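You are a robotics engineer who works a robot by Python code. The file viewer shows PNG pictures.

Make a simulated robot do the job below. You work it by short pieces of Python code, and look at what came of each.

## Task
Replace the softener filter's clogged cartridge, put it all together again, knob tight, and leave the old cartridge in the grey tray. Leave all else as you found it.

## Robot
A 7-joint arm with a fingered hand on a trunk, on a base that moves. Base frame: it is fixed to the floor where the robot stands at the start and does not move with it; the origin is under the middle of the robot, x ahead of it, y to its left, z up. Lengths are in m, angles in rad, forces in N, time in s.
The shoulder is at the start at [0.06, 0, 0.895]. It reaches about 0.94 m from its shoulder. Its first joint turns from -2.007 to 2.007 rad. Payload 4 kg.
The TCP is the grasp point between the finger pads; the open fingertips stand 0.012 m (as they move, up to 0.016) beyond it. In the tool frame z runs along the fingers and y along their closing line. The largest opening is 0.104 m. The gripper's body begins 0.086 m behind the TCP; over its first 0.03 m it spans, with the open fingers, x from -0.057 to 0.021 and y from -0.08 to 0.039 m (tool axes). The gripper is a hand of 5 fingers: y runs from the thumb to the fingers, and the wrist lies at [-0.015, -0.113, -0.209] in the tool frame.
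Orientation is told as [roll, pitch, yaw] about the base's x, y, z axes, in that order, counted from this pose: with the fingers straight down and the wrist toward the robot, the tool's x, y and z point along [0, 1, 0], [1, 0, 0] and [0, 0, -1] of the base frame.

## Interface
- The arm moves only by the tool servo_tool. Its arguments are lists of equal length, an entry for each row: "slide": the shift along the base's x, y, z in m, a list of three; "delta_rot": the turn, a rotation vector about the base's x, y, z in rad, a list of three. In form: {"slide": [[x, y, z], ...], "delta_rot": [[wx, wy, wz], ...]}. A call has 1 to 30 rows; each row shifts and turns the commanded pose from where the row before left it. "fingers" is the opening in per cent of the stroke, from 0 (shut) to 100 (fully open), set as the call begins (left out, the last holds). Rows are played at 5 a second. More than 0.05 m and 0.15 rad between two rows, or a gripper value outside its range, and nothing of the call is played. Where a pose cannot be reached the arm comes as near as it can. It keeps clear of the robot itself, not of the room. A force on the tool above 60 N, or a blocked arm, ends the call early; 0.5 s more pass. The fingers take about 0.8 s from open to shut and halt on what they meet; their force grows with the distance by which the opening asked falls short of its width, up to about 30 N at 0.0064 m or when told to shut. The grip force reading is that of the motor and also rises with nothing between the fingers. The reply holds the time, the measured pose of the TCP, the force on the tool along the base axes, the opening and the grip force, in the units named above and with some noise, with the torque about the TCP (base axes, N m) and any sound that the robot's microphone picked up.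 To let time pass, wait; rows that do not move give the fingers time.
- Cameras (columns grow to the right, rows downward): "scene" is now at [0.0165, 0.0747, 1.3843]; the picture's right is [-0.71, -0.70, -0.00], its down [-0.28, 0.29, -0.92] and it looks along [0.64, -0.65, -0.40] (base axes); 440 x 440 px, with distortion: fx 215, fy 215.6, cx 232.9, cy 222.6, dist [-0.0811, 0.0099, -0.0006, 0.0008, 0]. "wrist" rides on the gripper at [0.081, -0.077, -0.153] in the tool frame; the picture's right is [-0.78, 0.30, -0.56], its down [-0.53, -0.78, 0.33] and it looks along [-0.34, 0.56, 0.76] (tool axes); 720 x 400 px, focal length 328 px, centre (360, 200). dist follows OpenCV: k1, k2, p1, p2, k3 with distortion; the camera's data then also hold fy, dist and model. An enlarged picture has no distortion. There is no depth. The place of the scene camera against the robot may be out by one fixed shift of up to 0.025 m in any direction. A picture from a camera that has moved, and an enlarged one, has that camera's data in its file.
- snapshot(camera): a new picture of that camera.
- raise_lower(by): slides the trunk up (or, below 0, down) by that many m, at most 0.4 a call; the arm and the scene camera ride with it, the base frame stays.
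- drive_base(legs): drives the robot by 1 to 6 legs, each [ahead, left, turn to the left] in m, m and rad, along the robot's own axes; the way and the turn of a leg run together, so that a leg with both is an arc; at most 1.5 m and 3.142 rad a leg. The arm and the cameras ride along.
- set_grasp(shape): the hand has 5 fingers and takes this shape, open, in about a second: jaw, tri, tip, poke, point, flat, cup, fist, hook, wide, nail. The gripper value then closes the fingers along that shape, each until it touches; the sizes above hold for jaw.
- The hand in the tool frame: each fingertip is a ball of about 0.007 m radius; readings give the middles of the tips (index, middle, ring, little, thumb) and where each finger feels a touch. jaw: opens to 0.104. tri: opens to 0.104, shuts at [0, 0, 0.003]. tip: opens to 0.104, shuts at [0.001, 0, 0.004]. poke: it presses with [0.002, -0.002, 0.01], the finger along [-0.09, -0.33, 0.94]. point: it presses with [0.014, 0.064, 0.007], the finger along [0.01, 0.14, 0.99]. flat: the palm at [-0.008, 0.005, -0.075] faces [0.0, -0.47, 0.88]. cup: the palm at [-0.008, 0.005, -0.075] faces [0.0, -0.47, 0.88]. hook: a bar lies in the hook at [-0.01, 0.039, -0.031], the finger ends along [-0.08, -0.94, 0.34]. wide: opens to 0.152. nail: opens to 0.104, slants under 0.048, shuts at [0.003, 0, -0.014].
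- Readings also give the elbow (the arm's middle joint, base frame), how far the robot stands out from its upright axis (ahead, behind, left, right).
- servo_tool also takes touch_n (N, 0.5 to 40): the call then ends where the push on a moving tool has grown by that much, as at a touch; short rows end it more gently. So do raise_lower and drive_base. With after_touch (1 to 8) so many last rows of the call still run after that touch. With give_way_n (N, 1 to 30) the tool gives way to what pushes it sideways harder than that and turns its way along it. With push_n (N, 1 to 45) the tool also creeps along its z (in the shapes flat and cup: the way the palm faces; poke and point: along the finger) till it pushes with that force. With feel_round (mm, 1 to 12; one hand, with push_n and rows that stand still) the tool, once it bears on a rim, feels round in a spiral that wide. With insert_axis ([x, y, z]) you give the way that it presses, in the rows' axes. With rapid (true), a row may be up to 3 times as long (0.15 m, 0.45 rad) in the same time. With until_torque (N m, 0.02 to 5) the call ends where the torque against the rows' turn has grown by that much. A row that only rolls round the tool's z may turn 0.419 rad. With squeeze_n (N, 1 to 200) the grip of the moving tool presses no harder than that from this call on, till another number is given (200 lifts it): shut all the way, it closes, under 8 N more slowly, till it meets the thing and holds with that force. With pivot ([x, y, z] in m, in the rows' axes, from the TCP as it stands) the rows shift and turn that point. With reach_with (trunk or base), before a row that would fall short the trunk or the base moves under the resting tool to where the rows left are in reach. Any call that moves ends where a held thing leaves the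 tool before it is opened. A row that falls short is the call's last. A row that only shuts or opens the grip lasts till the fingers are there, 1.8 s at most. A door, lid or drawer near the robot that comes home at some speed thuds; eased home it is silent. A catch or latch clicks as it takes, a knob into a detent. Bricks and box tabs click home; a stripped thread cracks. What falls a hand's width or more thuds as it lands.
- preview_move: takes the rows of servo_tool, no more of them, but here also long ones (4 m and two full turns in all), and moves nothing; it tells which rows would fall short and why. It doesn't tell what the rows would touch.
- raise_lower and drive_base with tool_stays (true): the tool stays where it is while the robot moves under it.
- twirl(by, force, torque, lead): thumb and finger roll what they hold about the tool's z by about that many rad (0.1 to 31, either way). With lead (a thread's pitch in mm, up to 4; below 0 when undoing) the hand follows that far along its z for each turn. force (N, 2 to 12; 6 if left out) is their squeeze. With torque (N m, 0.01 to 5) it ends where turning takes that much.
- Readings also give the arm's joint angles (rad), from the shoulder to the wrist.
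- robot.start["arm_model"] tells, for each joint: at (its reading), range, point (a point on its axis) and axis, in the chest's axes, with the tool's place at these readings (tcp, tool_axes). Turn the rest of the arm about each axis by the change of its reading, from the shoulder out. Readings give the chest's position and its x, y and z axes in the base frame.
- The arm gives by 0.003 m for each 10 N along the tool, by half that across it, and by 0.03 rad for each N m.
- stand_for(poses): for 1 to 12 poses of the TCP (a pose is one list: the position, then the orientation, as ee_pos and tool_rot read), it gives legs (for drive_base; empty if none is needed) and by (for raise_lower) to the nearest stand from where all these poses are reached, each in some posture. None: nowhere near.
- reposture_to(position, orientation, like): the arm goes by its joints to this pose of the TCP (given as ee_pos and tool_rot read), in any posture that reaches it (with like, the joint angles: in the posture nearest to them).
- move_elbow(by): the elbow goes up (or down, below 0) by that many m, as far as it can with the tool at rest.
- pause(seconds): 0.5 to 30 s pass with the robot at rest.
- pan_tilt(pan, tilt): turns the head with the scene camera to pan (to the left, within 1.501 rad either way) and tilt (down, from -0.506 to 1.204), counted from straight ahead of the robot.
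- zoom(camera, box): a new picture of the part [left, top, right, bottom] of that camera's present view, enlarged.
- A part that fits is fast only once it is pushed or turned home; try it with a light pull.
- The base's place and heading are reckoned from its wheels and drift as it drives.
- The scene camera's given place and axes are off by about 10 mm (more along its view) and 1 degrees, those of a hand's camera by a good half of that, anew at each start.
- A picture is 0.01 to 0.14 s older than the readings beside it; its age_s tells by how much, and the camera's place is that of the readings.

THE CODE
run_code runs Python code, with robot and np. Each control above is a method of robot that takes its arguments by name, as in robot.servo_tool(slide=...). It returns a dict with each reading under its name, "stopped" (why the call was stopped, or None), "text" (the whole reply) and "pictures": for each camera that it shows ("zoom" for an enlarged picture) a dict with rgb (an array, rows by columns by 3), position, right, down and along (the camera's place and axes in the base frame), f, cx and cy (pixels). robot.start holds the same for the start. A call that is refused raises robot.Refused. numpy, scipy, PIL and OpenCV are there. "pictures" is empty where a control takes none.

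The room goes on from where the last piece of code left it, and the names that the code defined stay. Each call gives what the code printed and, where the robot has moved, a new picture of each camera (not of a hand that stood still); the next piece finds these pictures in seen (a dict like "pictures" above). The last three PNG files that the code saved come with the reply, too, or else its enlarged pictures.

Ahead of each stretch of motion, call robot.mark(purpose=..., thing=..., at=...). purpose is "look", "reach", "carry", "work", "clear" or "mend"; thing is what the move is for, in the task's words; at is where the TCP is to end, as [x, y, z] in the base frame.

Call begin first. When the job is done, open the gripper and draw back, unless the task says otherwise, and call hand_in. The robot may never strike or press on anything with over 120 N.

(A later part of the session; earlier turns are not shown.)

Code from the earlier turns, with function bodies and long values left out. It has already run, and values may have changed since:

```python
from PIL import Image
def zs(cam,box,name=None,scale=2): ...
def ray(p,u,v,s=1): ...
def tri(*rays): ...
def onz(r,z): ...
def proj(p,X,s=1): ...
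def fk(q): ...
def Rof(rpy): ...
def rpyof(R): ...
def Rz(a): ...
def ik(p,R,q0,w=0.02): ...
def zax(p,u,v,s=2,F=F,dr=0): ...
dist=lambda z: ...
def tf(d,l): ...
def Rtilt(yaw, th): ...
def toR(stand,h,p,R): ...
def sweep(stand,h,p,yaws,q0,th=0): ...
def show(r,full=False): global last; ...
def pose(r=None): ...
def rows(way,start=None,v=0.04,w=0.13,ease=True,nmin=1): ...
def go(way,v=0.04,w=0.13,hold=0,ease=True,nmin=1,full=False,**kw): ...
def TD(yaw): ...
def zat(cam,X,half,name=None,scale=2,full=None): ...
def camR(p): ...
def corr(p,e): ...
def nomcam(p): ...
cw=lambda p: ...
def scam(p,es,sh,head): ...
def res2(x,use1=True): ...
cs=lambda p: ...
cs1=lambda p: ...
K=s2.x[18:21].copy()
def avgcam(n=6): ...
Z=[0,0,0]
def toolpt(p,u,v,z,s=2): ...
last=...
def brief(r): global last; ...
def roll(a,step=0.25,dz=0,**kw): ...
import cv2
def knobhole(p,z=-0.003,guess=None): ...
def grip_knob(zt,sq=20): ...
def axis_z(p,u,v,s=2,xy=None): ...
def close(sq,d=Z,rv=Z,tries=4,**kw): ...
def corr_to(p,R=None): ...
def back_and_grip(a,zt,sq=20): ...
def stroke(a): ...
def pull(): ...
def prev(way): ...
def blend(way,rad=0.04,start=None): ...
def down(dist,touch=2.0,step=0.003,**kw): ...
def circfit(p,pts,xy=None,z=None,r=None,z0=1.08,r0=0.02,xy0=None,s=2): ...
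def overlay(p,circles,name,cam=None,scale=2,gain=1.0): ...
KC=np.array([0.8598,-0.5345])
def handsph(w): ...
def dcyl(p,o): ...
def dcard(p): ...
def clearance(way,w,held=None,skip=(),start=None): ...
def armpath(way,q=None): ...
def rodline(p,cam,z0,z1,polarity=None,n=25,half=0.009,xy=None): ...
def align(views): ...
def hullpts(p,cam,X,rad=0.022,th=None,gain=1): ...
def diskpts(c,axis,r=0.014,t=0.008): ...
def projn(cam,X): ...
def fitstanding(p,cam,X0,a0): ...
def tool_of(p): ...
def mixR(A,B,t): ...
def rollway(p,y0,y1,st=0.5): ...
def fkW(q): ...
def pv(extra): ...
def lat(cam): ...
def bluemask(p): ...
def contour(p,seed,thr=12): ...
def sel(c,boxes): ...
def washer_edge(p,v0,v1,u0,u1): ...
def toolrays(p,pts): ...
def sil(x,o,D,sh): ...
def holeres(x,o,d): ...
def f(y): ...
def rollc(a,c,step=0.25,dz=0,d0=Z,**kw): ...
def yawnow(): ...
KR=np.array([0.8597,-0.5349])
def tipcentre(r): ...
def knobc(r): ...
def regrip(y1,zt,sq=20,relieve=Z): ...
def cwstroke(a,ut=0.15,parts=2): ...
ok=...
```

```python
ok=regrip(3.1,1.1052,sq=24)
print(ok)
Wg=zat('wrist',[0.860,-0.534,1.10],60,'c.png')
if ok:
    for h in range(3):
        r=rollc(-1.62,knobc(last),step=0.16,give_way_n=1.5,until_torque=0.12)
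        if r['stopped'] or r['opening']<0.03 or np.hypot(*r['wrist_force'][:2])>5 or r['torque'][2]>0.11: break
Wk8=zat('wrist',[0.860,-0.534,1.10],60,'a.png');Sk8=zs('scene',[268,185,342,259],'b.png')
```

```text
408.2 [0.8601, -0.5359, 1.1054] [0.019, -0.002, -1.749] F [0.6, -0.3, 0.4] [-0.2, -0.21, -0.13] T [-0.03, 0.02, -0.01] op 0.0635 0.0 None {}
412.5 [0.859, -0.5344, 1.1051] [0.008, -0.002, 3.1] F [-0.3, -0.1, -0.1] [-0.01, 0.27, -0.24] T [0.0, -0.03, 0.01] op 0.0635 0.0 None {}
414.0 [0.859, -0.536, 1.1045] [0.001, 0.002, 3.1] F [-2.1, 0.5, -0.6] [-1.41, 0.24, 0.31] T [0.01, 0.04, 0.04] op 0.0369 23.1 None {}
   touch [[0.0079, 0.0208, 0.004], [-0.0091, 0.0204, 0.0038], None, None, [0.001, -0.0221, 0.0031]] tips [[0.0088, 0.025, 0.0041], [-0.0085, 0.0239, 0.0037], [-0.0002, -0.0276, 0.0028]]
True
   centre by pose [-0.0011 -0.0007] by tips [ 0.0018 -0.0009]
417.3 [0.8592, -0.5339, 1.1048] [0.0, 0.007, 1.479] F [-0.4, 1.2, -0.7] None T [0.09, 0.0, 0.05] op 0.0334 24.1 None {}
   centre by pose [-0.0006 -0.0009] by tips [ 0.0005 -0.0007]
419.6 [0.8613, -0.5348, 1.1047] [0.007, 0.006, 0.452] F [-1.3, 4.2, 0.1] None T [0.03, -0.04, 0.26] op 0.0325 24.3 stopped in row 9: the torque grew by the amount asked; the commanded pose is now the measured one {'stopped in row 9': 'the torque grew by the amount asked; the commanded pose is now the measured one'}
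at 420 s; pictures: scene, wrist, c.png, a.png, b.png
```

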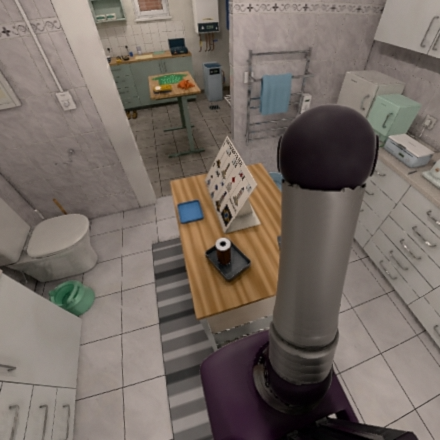

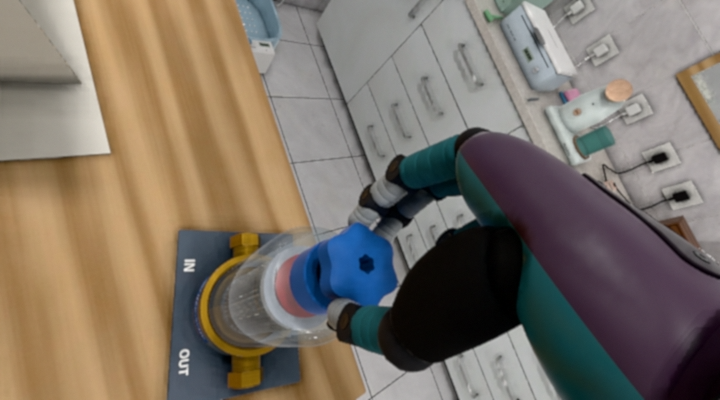

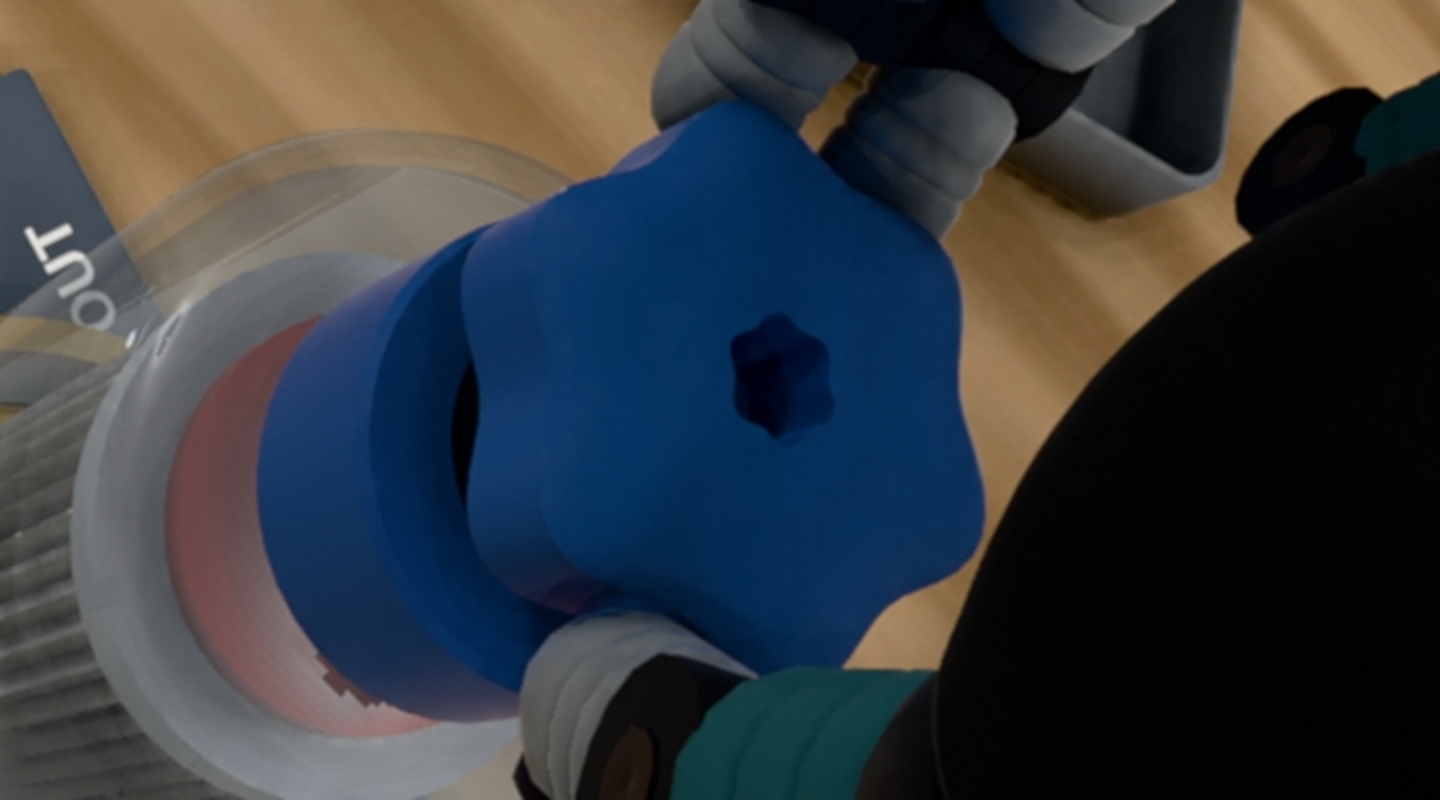

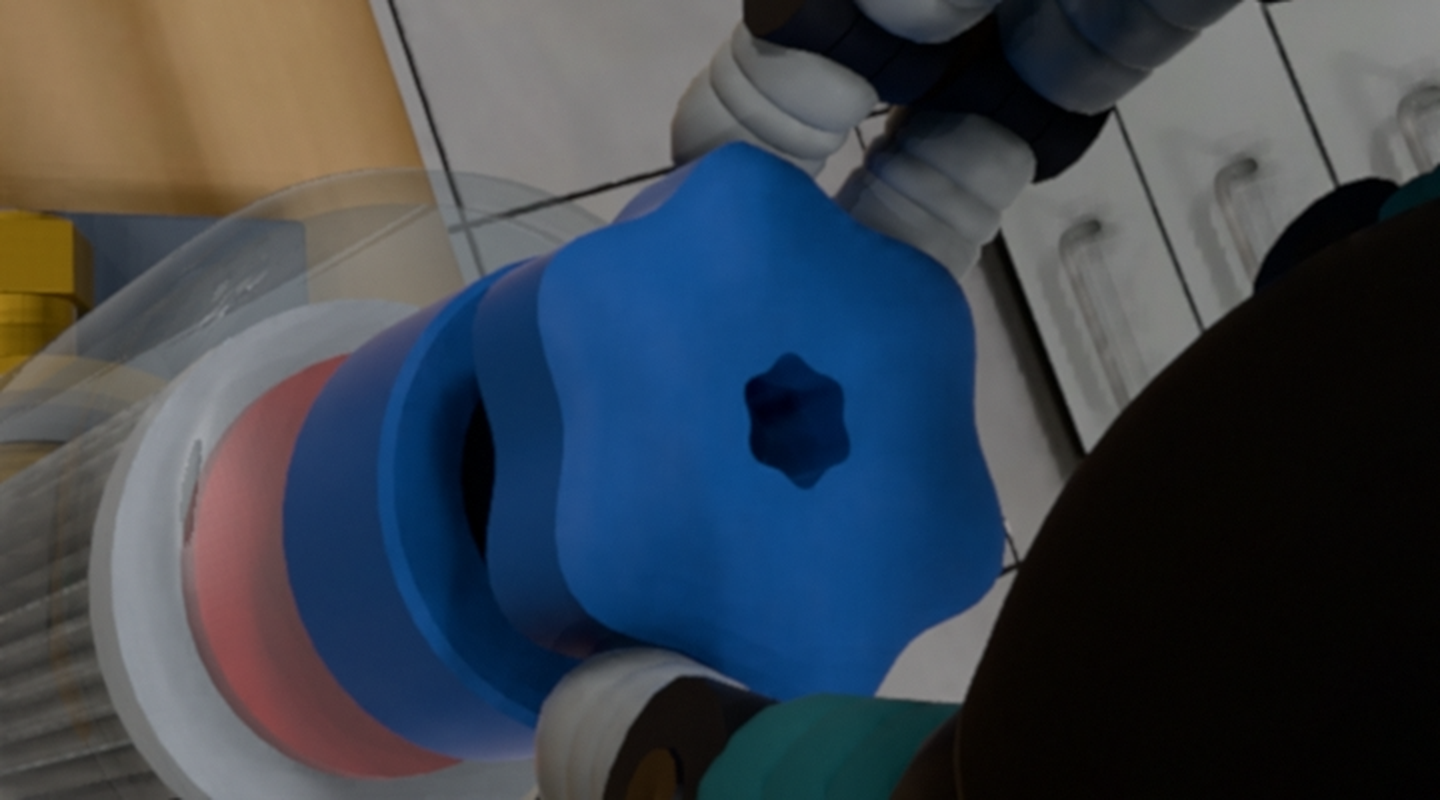

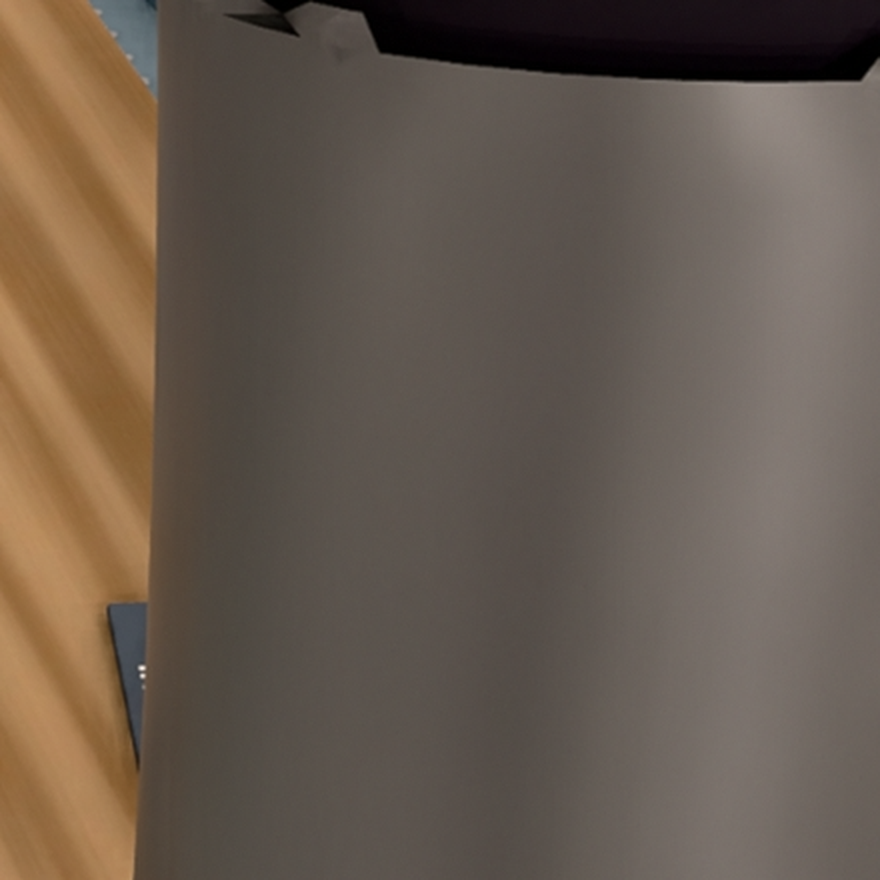

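```python
y0=last['tool_rot'][2]
r=rollc(-0.24,knobc(last),step=0.03,d0=[-0.0002,0.0006,0],give_way_n=1.5,until_torque=0.15)
print('turned',y0-r['tool_rot'][2],r.get('sound'),r['touch'])
Wk9=zat('wrist',[0.860,-0.534,1.10],60,'a.png')
```

```text
centre by pose [ 0.0006 -0.0015] by tips [ 0.0008 -0.0013]
422.7 [0.8612, -0.5335, 1.1055] [0.004, 0.003, 0.227] F [1.8, 0.2, -0.3] None T [0.0, -0.08, 0.34] op 0.0318 23.8 None {}
turned 0.225 None [[0.0079, 0.019, 0.0036], [-0.0074, 0.0209, 0.0055], None, None, [-0.0023, -0.0228, 0.0027]]
at 423 s; pictures: scene, wrist, a.png
```

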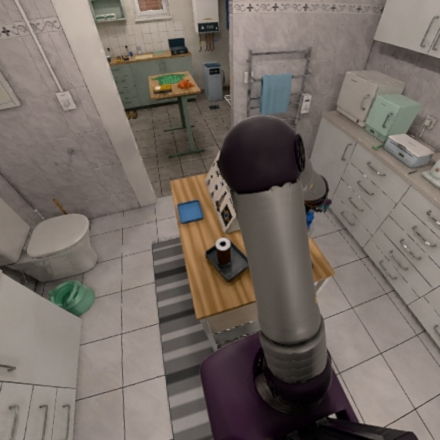

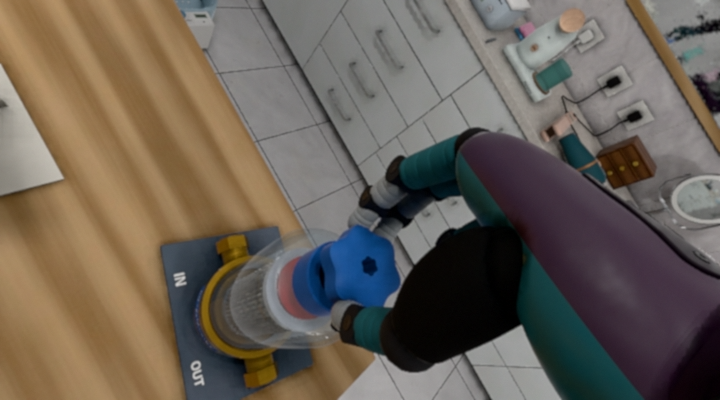

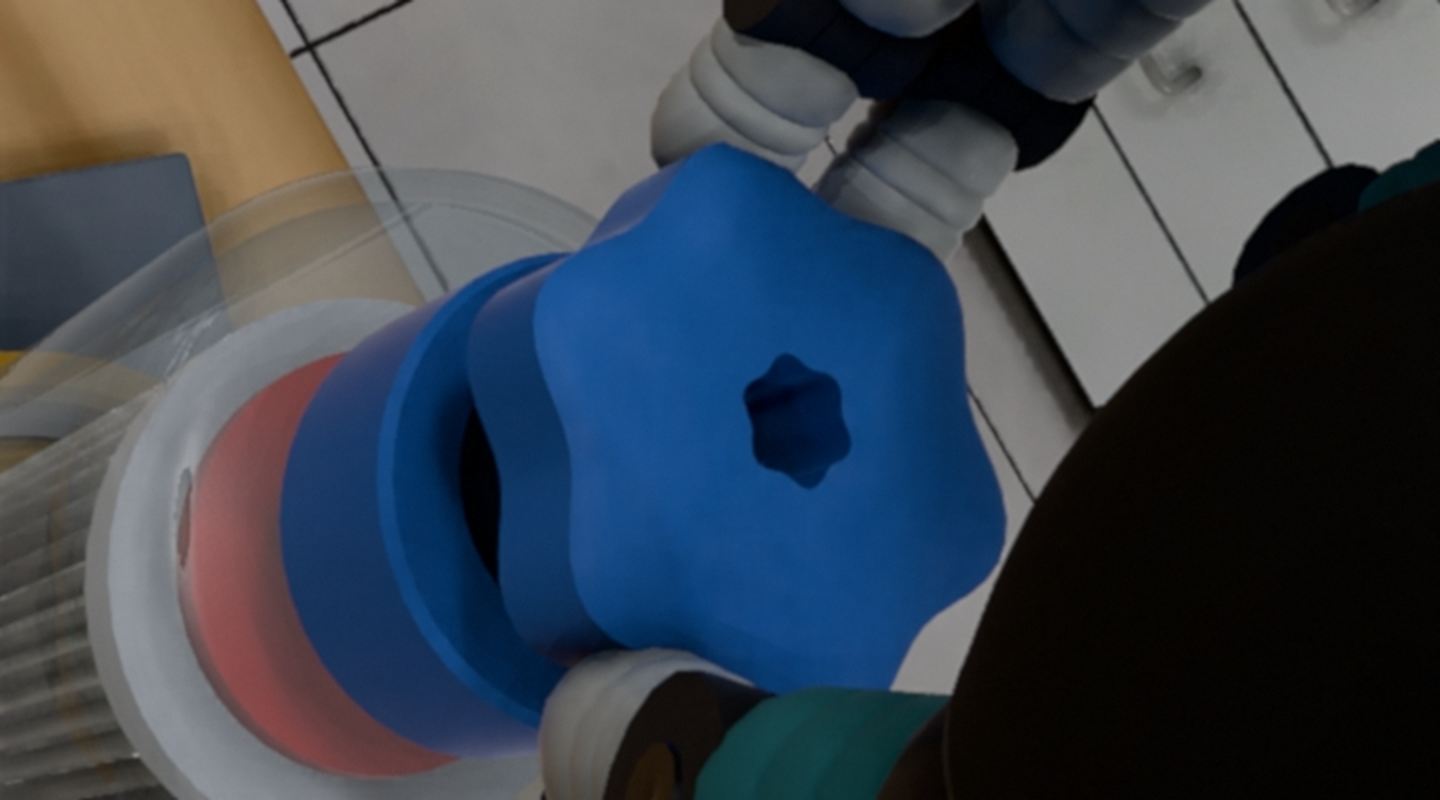

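```python
P,R=pose()
END=np.array([0.87,-0.66,1.22])
wayE=blend([(P+[0,0,0.07],R),(END,TD(1.5))],rad=0.04)
prev(wayE[::3]+[wayE[-1]]);clearance(wayE,0.066,skip=('knob',))
robot.mark(purpose="clear",thing="knob",at=END.tolist())
r=robot.servo_tool(slide=[Z,Z,Z],delta_rot=[Z]*3,fingers=70)
while r['opening']<0.06: r=robot.servo_tool(slide=[Z],delta_rot=[Z])
brief(r)
P,R=pose()
wayE=blend([(P+[0,0,0.07],R),(END,TD(1.5))],rad=0.04)
r=go(wayE,v=0.03,w=0.12,hold=1,fingers=100)
print(r['joint angles'],r['elbow'])
SF=zs('scene',[268,195,342,269],'a.png');SF2=zs('scene',[170,130,340,300],'b.png')
```

```text
every row is in reach

{'rod': (0.025, 10, 0.0), 'base': (0.187, 0, 0.0), 'oldtray': (0.274, 10, 0.0), 'filter': (0.044, 0, 0.0), 'collar': (0.027, 10, 0.0), 'card': (0.205, 24, 0.0), 'table': (0.24, 5, 0.0)}
424.2 [0.861, -0.5341, 1.105] [0.006, 0.006, 0.217] F [0.3, 0.4, -0.1] [0.36, 0.24, -0.06] T [0.0, 0.02, 0.01] op 0.0741 0.1 None {}
{'clock': 427.6, 'ee_pos': [0.8709, -0.6592, 1.2215], 'tool_rot': [-0.001, 0.002, 1.496], 'wrist_force': [-0.4, 0.4, 0.1], 'torque': [0.01, 0.02, -0.03], 'opening': 0.104, 'grip_force': 0.0} STOP: None
    joints allow a turn about the tool's z of : [1.047, -1.92]
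[0.801, 0.361, -0.379, 1.653, 0.843, 1.19, -1.773] [0.5466, -0.775, 1.5711]
at 428 s; pictures: scene, wrist, a.png, b.png
```

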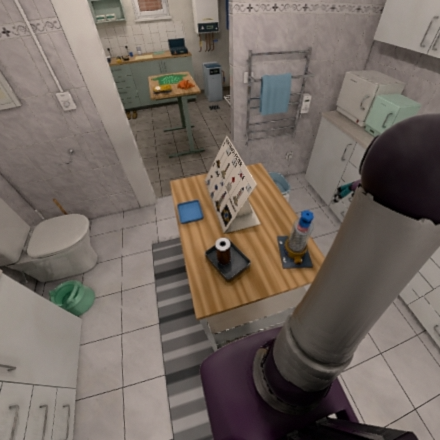

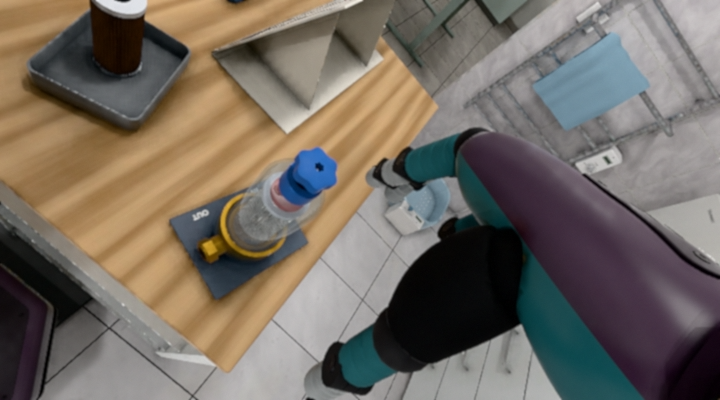

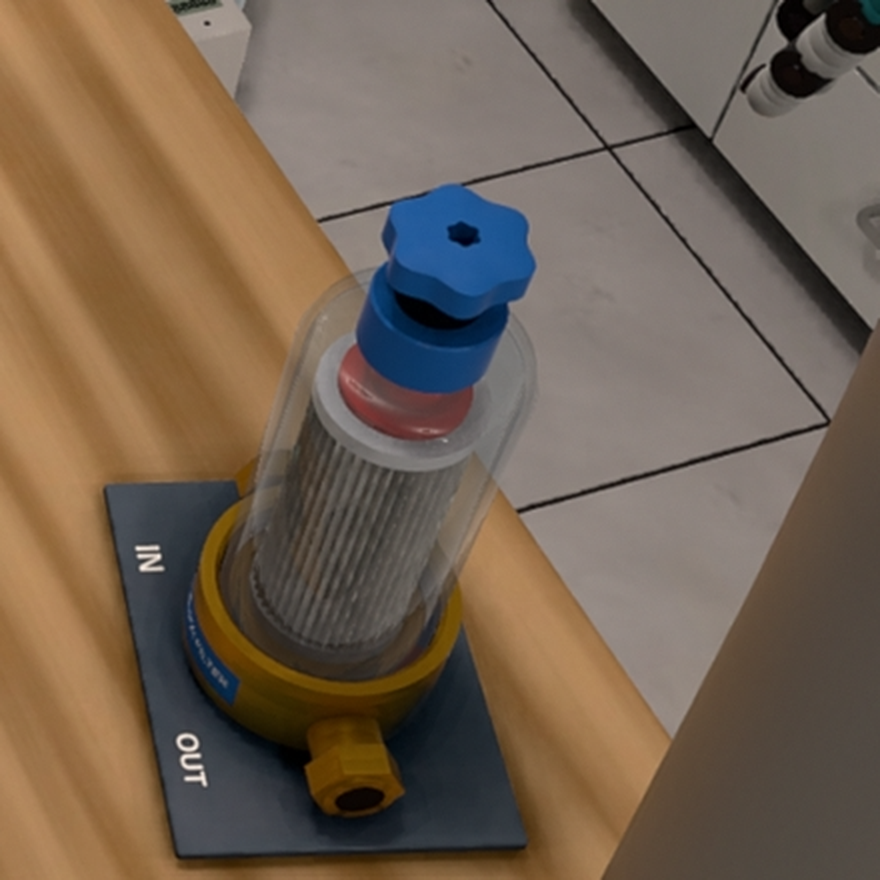

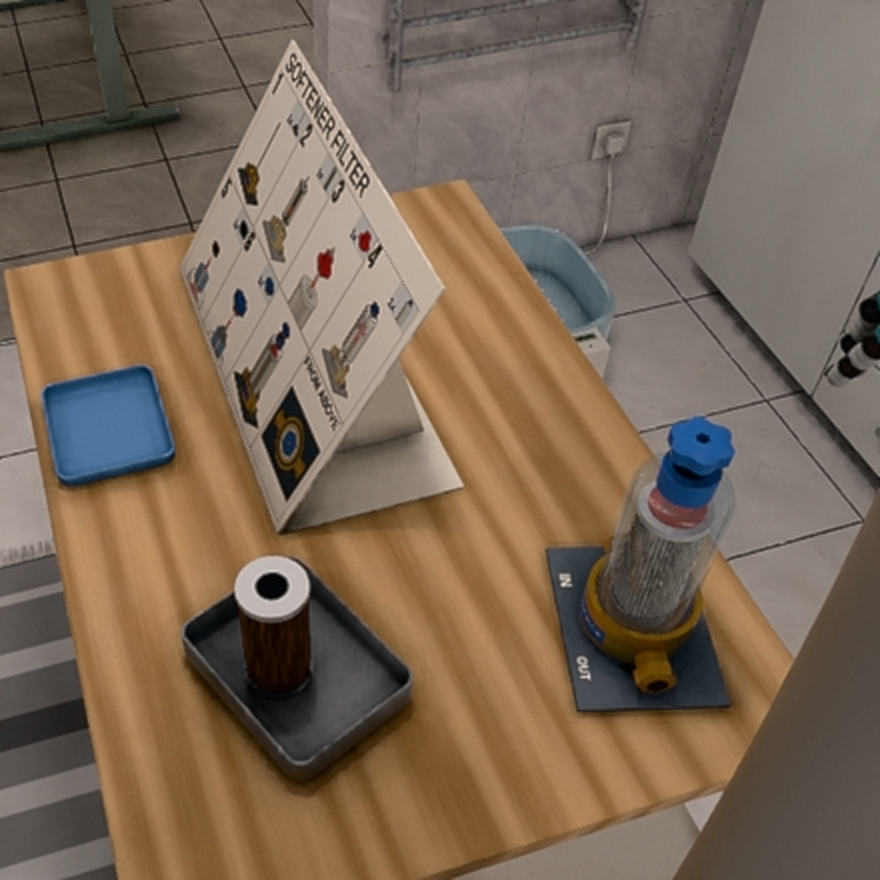

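```python
print('knob top now (scene)',axis_z(cs(SF),464,234,2,KC),axis_z(cs(SF),464,234,2,K[:2]),'originally',K)
names=[k for k,v in list(globals().items()) if isinstance(v,dict) and 'rgb' in v and np.linalg.norm(np.array(v['position'])-SF['position'])<0.02]
print(names[:20])
WF=zat('wrist',[0.86,-0.535,1.06],70,'b.png')
ims=[]
for n in names[:3]+['SF']:
    p=globals()[n];c=cs(p);u,v=proj(c,[KC[0],KC[1],1.07]);h=0.06*p['f']/0.85
    M=np.array([[2*h/500,0,u-h],[0,2*h/500,v-h]])
    im=cv2.warpAffine(p['rgb'],M,(500,500),flags=cv2.INTER_CUBIC|cv2.WARP_INVERSE_MAP);cv2.putText(im,n,(10,30),0,1,(255,255,0),2);ims.append(im)
Image.fromarray(np.vstack([np.hstack(ims[:2]),np.hstack(ims[2:])])).save('a.png')
```

```text
knob top now (scene) [ 0.8596 -0.5341  1.1081] [ 0.8591 -0.5344  1.1087] originally [ 0.8592 -0.5345  1.1087]
['b', 'c', 'Sa', 'Sg', 'Sf', 'Sk', 'Sm', 'Sw0', 'Sw2', 'Sw3', 'Sb0', 'Sb1', 'Sb2', 'Sb4', 'Sc0', 'Sc1', 'Sc2', 'So0', 'So2', 'So3']
at 428 s; pictures: b.png, a.png
```

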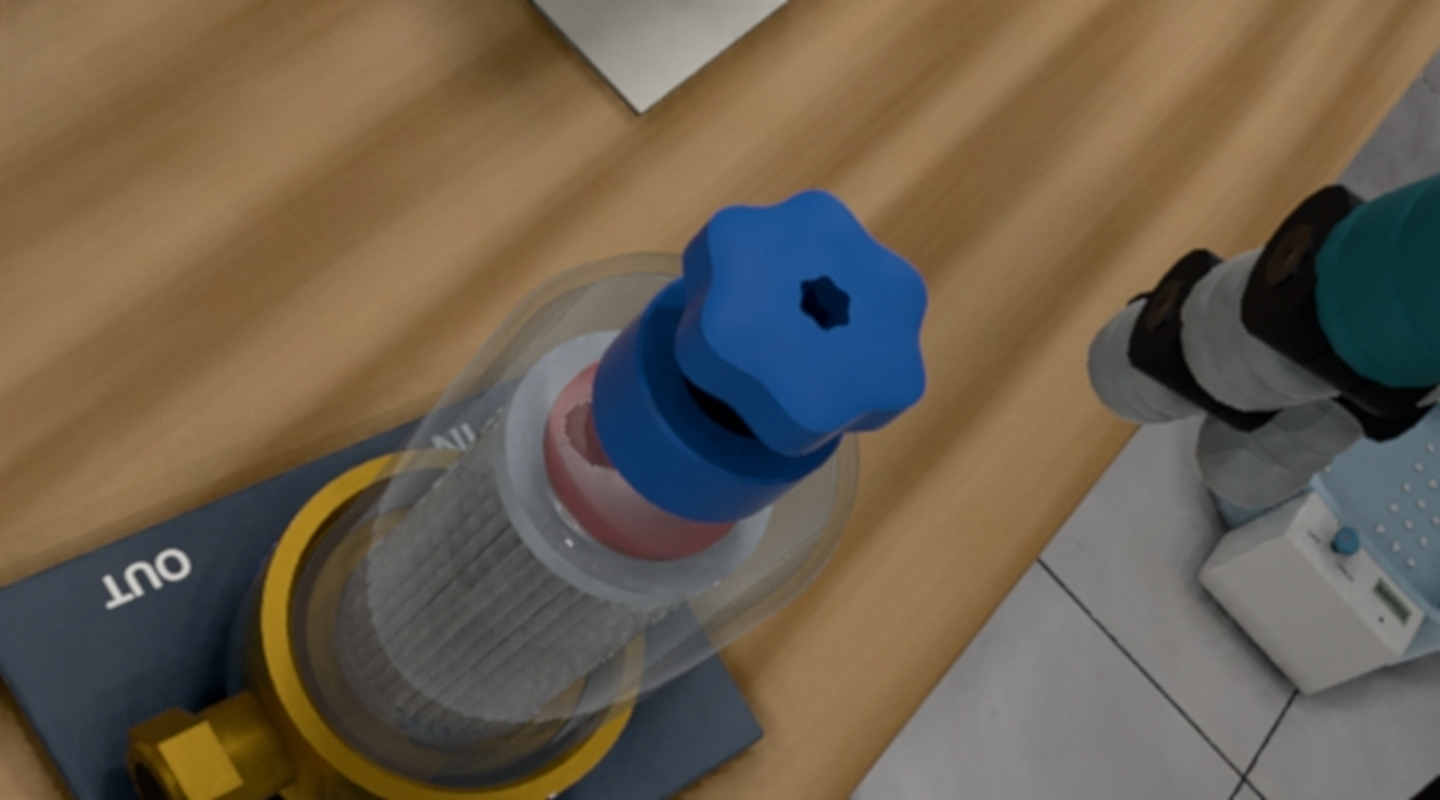

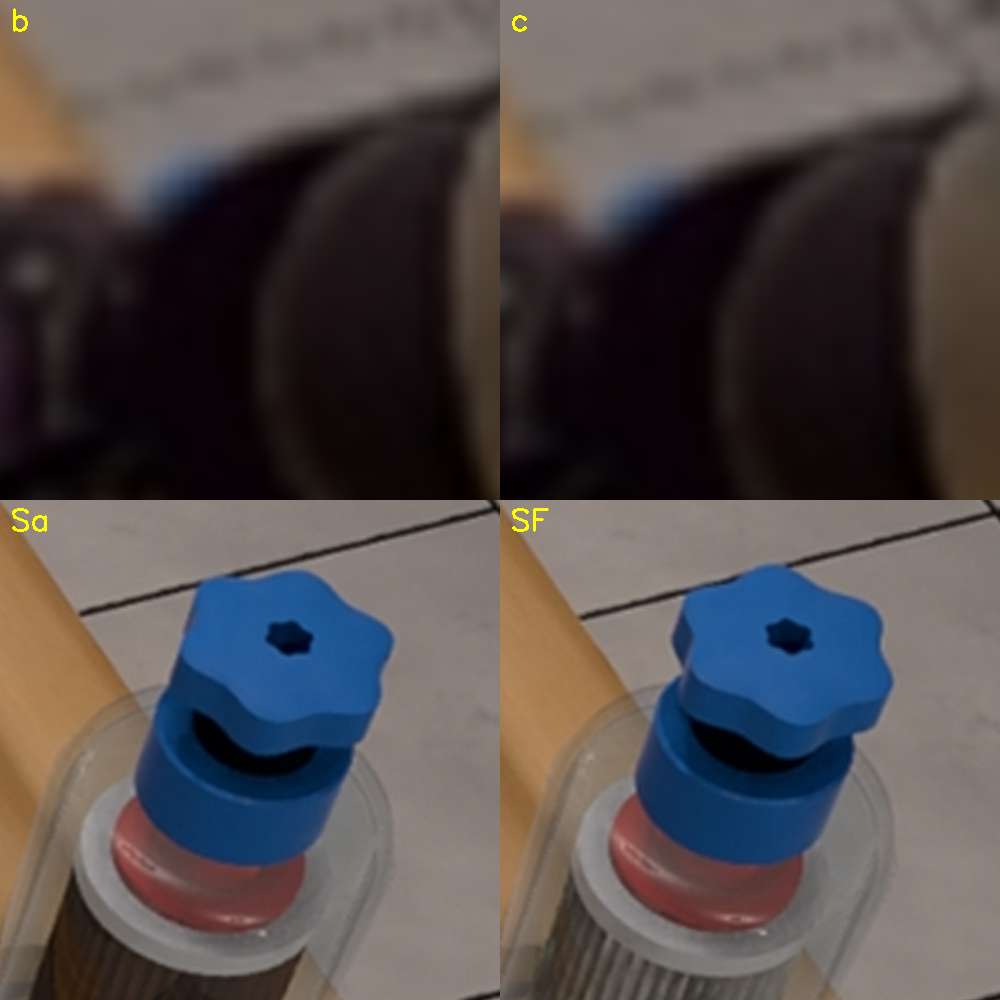

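Request:
hand_in()

```text
Handed in.
```

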